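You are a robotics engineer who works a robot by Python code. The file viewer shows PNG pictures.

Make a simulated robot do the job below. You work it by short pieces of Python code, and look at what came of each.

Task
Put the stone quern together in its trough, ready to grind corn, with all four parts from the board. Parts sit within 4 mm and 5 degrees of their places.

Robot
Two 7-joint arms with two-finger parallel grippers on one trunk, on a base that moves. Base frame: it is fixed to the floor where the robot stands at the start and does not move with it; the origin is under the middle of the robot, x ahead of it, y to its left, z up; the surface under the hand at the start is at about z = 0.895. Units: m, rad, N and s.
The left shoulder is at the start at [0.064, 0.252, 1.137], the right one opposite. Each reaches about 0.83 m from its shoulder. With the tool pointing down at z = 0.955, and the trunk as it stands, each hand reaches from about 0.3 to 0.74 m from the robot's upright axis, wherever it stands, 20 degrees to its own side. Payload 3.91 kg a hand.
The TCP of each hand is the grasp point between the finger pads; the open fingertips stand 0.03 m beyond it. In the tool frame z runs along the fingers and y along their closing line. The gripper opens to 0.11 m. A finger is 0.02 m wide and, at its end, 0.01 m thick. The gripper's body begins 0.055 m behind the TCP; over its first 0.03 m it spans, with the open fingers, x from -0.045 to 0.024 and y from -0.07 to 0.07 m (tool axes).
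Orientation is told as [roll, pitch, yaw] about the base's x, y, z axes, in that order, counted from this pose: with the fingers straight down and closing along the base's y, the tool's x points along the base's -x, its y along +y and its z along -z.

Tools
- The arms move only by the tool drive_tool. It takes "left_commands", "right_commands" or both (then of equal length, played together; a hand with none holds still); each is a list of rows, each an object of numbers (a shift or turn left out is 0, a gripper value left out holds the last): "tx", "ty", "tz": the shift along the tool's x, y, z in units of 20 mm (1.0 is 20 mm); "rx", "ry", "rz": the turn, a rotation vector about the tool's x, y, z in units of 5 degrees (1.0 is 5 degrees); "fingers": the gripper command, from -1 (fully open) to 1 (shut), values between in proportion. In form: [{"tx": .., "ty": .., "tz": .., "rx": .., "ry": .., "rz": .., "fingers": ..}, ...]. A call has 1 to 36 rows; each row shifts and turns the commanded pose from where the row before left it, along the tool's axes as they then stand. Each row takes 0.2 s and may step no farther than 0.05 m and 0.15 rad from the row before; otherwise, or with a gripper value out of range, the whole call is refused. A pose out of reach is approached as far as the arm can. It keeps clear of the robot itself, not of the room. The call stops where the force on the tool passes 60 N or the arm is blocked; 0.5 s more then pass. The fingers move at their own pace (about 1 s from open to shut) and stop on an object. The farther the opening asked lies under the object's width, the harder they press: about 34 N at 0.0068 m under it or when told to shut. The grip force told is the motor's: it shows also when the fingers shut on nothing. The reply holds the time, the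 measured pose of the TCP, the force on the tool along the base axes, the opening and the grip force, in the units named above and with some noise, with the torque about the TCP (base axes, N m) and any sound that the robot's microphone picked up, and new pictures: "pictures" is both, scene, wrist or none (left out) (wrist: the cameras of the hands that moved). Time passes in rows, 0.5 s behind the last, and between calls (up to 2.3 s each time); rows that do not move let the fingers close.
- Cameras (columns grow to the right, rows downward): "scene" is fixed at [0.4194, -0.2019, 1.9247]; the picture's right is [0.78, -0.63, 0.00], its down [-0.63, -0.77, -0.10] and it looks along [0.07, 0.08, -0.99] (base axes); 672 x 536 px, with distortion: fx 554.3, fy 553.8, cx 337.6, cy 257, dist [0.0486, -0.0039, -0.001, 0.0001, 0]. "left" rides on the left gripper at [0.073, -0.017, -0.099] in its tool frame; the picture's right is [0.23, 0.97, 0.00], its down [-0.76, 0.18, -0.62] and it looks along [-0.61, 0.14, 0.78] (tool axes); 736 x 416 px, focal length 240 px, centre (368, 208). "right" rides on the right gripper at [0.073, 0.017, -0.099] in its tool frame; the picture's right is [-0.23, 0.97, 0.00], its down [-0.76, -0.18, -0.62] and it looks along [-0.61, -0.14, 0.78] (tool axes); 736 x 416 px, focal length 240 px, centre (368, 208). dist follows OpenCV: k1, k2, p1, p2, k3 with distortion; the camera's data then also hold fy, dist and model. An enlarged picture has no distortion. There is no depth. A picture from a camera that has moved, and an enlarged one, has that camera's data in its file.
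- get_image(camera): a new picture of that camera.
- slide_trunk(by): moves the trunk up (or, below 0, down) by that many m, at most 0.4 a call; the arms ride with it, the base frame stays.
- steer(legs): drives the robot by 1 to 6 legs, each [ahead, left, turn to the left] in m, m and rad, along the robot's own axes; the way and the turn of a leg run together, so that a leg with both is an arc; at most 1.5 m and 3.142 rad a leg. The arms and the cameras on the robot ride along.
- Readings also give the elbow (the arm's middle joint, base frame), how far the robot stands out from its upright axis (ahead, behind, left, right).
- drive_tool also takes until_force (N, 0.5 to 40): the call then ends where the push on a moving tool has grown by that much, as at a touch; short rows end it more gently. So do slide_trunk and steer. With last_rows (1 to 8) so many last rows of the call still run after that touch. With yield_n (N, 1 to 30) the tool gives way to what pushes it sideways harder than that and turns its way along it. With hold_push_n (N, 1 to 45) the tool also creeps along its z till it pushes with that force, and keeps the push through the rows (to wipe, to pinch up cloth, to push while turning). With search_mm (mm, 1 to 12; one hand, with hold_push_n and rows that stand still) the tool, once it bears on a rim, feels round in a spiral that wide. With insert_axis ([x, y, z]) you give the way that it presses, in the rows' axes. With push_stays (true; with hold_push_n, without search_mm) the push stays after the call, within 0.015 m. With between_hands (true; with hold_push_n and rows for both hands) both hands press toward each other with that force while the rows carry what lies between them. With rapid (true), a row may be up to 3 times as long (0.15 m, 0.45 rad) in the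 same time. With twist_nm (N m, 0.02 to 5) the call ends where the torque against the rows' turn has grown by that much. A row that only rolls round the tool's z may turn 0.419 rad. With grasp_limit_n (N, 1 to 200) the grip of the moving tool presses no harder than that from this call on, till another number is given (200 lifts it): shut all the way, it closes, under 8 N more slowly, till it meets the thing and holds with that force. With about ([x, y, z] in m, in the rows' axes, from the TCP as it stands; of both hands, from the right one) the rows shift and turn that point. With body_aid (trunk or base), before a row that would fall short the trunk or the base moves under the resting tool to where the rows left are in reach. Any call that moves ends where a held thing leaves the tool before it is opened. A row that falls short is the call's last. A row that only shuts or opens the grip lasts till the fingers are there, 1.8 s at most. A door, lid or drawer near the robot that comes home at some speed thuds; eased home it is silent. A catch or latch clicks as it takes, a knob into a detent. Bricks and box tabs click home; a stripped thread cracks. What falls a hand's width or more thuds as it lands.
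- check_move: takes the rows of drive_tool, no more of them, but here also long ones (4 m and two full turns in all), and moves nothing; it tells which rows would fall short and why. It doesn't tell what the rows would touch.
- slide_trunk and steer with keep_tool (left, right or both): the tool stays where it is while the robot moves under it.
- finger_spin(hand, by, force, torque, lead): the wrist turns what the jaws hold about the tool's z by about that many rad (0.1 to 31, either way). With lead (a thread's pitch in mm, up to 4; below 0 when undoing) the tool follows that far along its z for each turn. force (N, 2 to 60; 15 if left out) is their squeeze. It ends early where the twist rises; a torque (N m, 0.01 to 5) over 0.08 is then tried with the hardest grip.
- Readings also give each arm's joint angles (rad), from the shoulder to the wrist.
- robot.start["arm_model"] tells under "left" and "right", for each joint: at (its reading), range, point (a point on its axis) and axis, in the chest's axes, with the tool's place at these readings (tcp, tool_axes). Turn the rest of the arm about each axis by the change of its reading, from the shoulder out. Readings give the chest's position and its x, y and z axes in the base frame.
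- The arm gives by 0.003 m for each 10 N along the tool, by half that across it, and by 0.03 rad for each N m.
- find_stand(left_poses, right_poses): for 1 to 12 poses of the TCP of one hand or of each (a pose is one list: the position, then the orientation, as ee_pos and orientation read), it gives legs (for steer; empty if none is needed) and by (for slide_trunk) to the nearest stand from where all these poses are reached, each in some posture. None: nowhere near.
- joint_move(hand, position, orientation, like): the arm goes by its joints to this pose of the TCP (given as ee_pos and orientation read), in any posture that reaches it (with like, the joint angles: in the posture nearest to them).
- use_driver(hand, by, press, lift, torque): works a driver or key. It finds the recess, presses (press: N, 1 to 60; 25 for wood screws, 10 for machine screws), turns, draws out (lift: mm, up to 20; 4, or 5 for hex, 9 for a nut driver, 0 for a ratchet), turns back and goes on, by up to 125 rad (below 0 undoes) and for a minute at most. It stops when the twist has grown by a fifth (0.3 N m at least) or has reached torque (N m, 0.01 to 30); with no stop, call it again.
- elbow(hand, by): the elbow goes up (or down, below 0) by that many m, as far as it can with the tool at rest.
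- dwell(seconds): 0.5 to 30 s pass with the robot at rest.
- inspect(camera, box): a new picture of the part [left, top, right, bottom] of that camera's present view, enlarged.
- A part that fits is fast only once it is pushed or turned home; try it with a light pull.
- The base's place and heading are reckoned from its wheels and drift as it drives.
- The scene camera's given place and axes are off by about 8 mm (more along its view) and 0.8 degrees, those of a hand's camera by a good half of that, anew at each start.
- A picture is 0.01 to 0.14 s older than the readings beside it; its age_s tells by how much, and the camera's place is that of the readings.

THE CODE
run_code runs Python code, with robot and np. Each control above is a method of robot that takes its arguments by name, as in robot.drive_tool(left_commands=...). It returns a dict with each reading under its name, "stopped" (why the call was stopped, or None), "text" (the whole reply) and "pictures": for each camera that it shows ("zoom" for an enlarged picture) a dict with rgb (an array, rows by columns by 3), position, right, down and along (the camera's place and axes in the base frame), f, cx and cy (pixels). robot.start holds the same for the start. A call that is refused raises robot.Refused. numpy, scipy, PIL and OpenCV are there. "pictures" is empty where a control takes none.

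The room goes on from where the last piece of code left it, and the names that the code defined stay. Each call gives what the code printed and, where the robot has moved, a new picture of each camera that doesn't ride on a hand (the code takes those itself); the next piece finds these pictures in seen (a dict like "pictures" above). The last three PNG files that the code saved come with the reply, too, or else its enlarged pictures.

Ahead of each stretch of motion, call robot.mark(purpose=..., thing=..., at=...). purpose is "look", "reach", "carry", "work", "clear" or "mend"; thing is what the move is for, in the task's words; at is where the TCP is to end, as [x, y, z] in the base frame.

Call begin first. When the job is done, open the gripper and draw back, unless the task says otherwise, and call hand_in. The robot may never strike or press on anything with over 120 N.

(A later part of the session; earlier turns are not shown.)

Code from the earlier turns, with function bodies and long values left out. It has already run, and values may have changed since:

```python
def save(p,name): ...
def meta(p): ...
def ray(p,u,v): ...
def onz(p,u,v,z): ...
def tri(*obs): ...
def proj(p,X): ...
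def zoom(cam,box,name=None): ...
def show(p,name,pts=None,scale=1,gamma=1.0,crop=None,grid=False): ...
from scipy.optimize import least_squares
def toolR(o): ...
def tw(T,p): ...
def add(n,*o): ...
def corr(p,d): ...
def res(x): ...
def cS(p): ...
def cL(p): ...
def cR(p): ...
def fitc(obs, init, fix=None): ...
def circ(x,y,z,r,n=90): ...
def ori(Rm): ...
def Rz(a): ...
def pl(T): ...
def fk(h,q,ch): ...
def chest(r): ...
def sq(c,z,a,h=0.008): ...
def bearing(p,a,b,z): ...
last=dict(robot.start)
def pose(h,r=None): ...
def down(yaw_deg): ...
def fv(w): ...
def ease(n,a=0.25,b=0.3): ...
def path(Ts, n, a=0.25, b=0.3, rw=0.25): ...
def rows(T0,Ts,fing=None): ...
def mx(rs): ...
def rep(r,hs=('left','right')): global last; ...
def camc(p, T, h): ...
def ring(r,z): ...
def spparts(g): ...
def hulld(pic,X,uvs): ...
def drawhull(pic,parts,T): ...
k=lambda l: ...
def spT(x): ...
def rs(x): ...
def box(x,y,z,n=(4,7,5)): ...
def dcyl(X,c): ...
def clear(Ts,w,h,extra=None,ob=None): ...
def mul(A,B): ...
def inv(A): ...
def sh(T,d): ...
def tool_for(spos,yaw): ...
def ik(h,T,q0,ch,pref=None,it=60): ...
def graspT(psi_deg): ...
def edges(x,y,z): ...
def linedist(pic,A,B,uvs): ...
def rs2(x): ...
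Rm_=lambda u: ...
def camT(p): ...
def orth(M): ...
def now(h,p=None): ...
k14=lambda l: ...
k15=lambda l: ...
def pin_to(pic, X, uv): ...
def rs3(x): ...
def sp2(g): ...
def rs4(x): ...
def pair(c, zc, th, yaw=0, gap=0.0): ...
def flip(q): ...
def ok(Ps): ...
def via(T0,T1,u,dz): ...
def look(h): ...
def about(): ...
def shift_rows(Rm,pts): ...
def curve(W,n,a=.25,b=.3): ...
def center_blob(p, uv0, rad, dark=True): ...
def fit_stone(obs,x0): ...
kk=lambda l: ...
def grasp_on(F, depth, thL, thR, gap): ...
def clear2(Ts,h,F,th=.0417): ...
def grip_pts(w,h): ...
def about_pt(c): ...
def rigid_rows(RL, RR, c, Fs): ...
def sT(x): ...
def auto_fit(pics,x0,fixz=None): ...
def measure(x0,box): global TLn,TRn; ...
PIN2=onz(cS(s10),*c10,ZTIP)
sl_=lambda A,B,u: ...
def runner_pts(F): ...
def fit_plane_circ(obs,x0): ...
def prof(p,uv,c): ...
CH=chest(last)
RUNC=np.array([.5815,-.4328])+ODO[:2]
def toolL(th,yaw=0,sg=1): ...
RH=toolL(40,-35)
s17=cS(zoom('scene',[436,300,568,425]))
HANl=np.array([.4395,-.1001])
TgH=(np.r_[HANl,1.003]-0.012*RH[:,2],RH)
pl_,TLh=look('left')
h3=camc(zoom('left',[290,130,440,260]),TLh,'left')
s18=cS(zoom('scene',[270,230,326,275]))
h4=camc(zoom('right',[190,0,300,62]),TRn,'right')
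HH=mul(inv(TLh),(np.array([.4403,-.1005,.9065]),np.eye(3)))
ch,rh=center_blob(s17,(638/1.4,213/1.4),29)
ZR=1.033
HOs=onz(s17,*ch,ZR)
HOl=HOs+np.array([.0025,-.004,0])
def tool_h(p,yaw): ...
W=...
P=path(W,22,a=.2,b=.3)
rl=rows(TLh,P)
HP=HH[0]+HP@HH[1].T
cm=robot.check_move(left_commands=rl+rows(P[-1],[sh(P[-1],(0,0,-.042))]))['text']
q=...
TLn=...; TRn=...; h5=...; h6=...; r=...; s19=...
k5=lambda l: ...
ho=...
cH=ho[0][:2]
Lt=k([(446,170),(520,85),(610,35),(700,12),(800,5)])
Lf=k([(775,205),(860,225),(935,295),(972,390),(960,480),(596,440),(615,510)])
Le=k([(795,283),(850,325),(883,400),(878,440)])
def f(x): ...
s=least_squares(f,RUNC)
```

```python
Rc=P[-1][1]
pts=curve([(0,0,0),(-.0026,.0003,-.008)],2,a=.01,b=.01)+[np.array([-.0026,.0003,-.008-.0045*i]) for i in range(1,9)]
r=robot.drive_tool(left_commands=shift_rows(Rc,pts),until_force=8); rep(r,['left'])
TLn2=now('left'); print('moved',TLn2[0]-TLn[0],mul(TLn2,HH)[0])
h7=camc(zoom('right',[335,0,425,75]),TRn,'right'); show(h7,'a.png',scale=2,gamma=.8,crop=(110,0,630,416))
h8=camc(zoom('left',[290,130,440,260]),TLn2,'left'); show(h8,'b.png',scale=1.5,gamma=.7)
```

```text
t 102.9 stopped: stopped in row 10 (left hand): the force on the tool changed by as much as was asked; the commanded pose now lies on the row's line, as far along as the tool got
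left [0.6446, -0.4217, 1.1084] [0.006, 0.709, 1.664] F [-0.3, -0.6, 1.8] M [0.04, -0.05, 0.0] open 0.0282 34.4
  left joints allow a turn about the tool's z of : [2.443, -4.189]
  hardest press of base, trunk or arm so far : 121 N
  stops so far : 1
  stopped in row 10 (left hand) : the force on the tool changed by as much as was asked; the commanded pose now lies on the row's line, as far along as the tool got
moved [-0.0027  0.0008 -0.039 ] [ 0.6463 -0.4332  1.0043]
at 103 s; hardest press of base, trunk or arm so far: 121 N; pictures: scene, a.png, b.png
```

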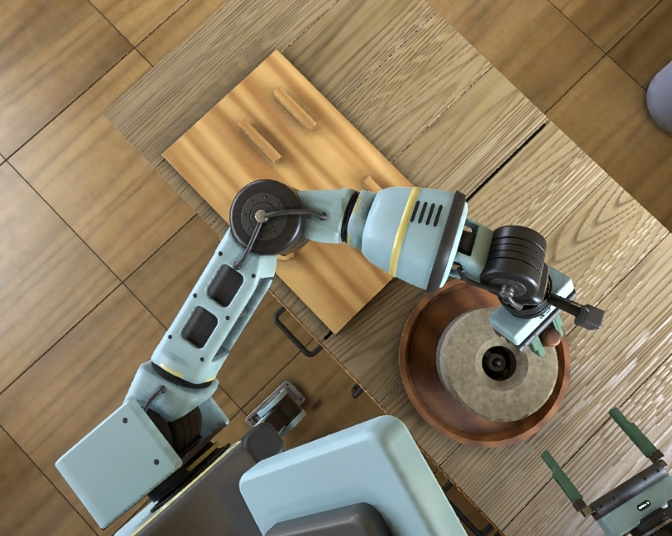

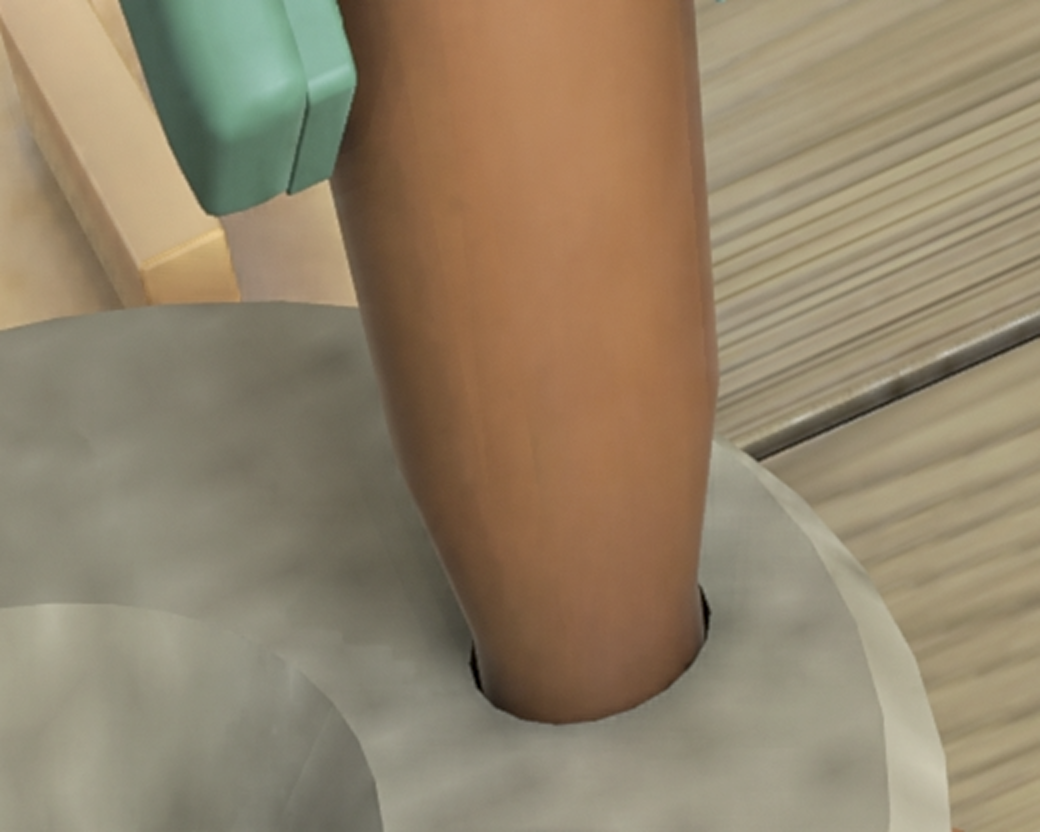

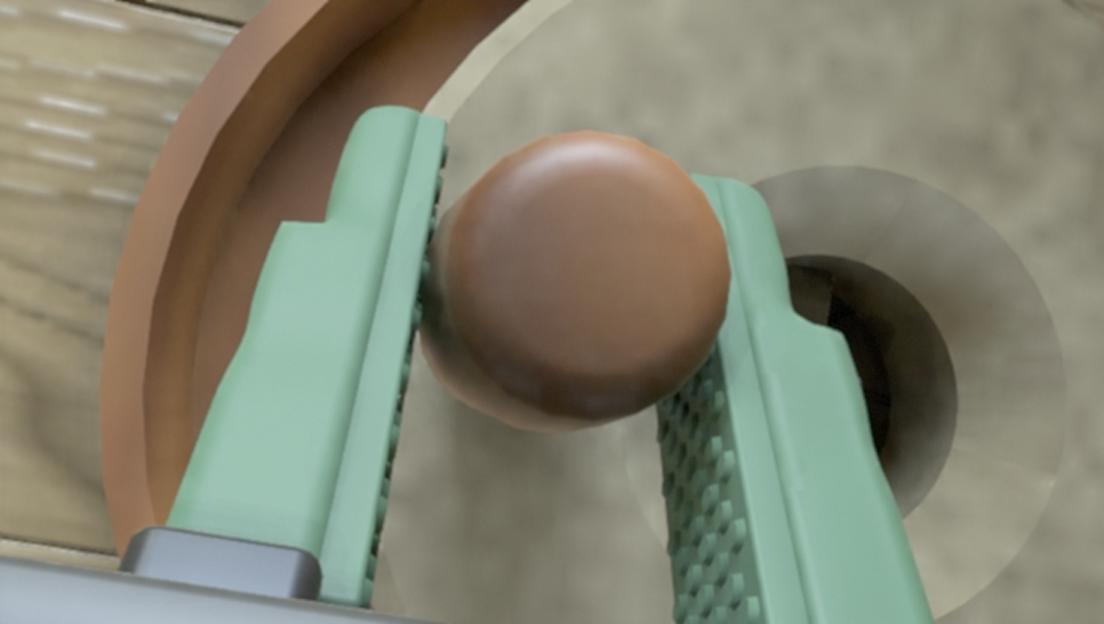

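```python
robot.mark(purpose='work',thing='handle',at=[float(v) for v in TLn2[0]-[0,0,.002]])
r=robot.drive_tool(left_commands=shift_rows(Rc,[(0,0,-.0025*i) for i in range(1,6)]),until_force=15); rep(r,['left'])
TLn3=now('left'); print('moved',TLn3[0]-TLn2[0])
h9=camc(zoom('right',[335,0,425,75]),now('right'),'right'); show(h9,'a.png',scale=2,gamma=.8,crop=(110,0,630,416))
```

```text
t 104.5 stopped: stopped in row 5 (left hand): the force on the tool changed by as much as was asked; the commanded pose now lies on the row's line, as far along as the tool got
left [0.6448, -0.4215, 1.1084] [0.001, 0.705, 1.666] F [0.5, 0.2, 0.9] M [0.0, -0.05, 0.02] open 0.0282 34.6
  left joints allow a turn about the tool's z of : [2.443, -4.189]
  hardest press of base, trunk or arm so far : 121 N
  stops so far : 1
  stopped in row 5 (left hand) : the force on the tool changed by as much as was asked; the commanded pose now lies on the row's line, as far along as the tool got
moved [-0.0006  0.0009 -0.0004]
at 105 s; hardest press of base, trunk or arm so far: 121 N; pictures: scene, a.png
```

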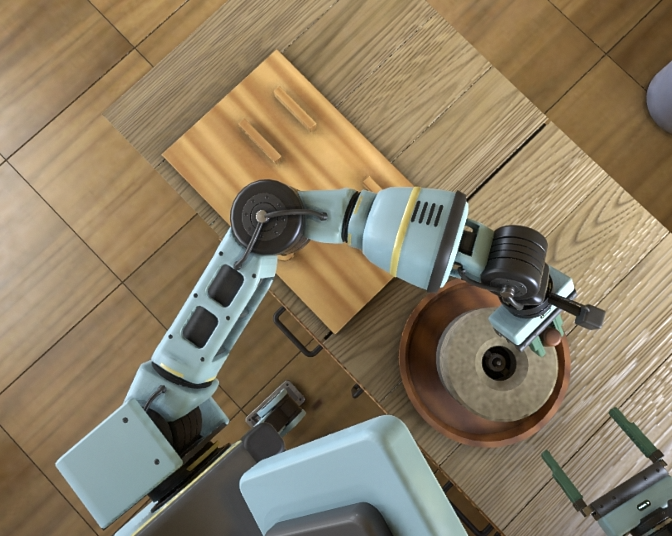

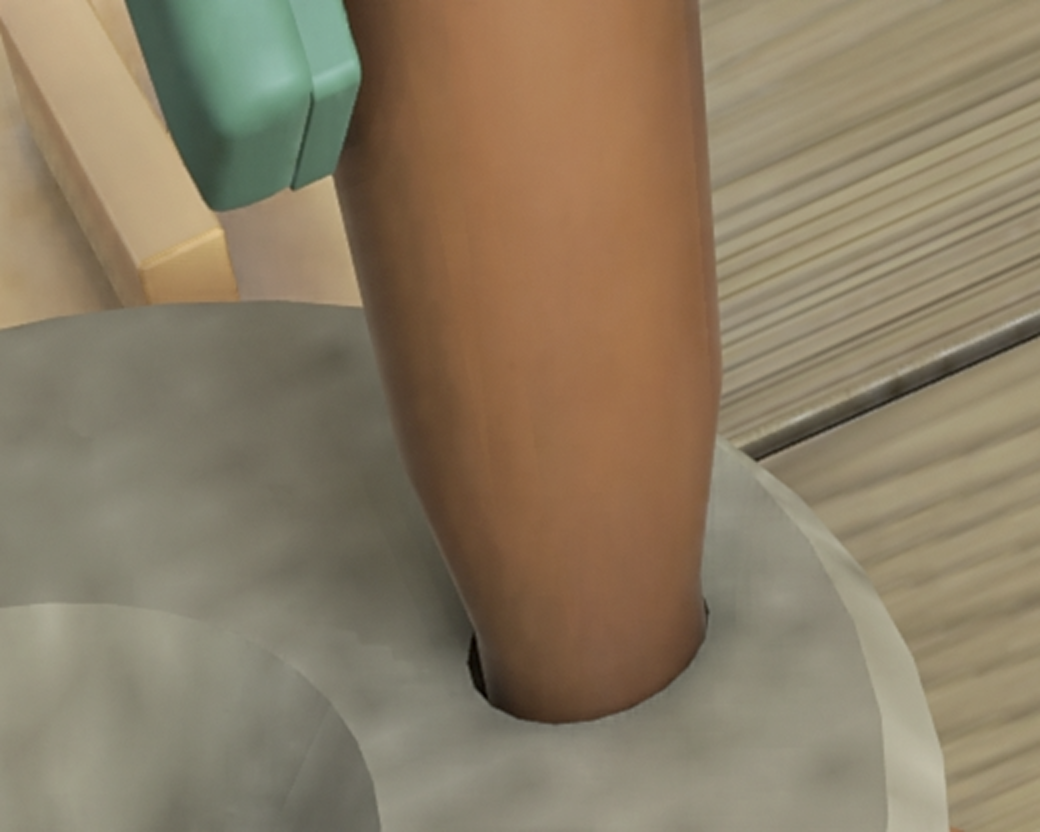

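```python
T0=(TLn3[0],Rc); Tend=(T0[0]+np.array([-.025,.13,.06]),Rc)
P2=path([T0,(T0[0]-0.04*Rc[:,2],Rc),Tend],8,a=.35,b=.3)
rl=[{'fingers':fv(.06)}]+rows(T0,P2,-1.0); print(mx(rl))
robot.mark(purpose='clear',thing='handle',at=[float(v) for v in Tend[0]])
r=robot.drive_tool(left_commands=rl); rep(r)
TLn,TRn=now('left'),now('right')
f1=cS(zoom('scene',[390,265,580,455])); 
show(f1,'a.png',scale=1.5,pts=np.vstack([proj(f1,circ(.5817,-.4334,.9345,.1496)),proj(f1,circ(*PIN2[:2],1.033,.0847)),proj(f1,circ(*HOs[:2],1.003+.1245,.0125,30))]))
f2=camc(zoom('right',[230,0,480,220]),TRn,'right'); show(f2,'b.png',scale=2,gamma=.8,crop=(110,0,630,416))
print([prof(f2,uv,cH) for uv in []])
f3=zoom('scene',[150,30,470,340],'c.png')
```

```text
(np.float64(0.0258), np.float64(0.0))
t 107.2 stopped: None
left [0.6197, -0.2934, 1.168] [0.006, 0.7, 1.667] F [-0.2, 0.7, 0.6] M [0.0, -0.01, 0.01] open 0.1101 0.0
right [0.5946, -0.5965, 1.083] [-0.002, 1.085, -1.711] F [0.4, -0.1, -0.5] M [0.03, 0.02, -0.03] open 0.1101 0.1
  left joints allow a turn about the tool's z of : [2.443, -4.189]
  hardest press of base, trunk or arm so far : 121 N
  stops so far : 1
[]
at 107 s; hardest press of base, trunk or arm so far: 121 N; pictures: scene, a.png, b.png, c.png
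```

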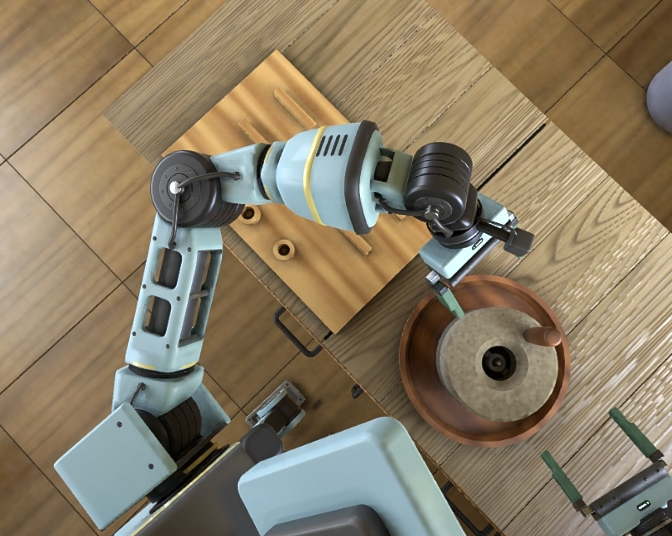

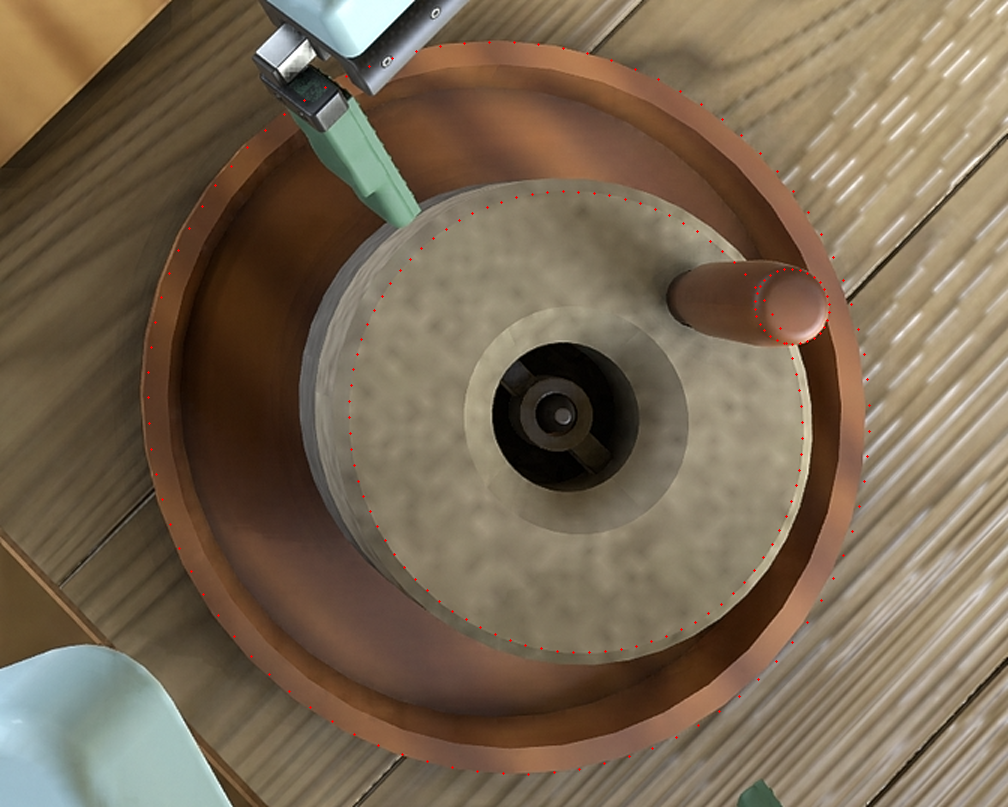

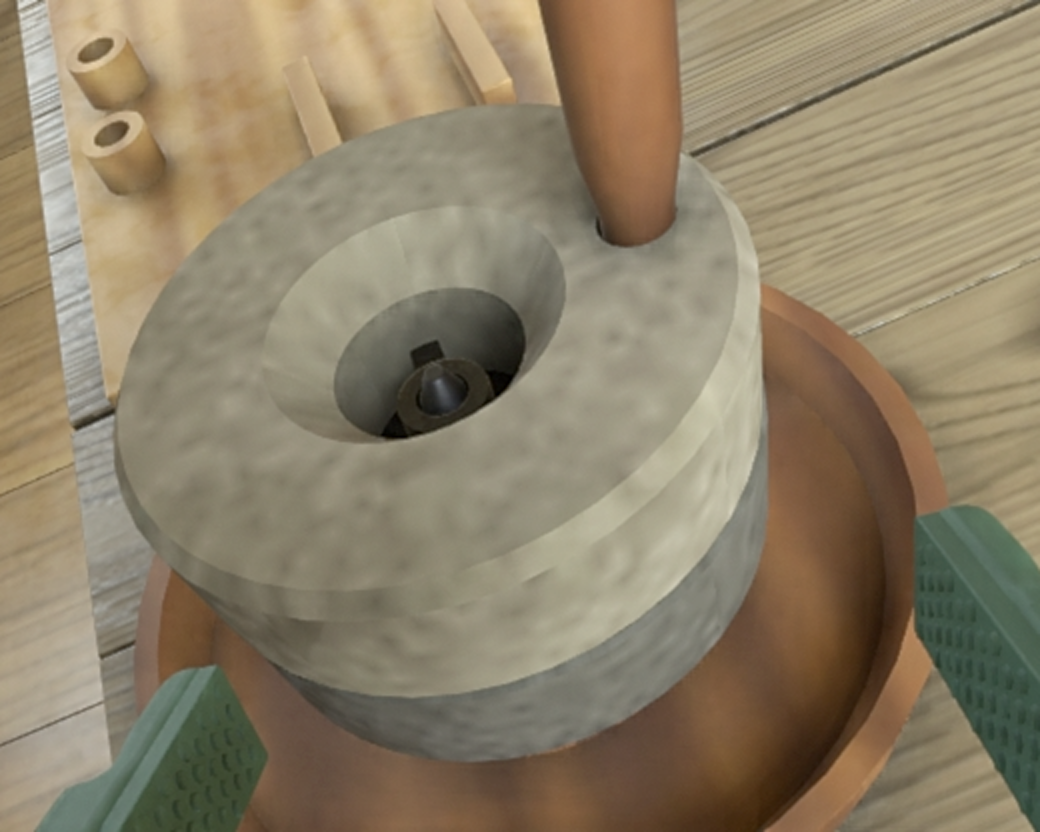

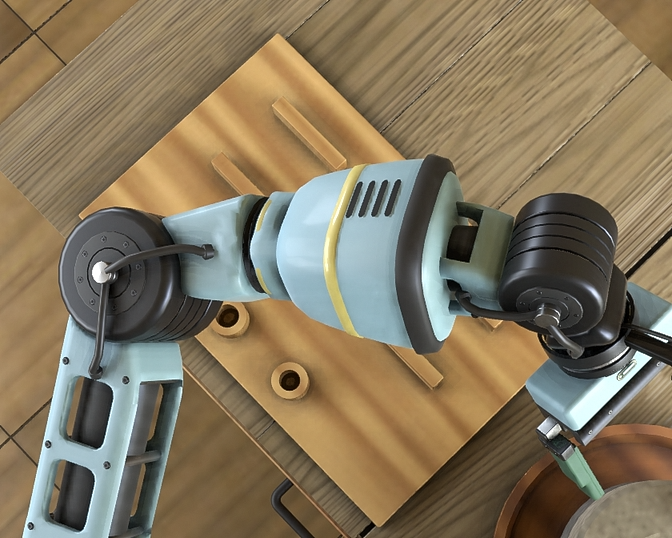

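Request:
hand_in()

```text
Handed in.
```

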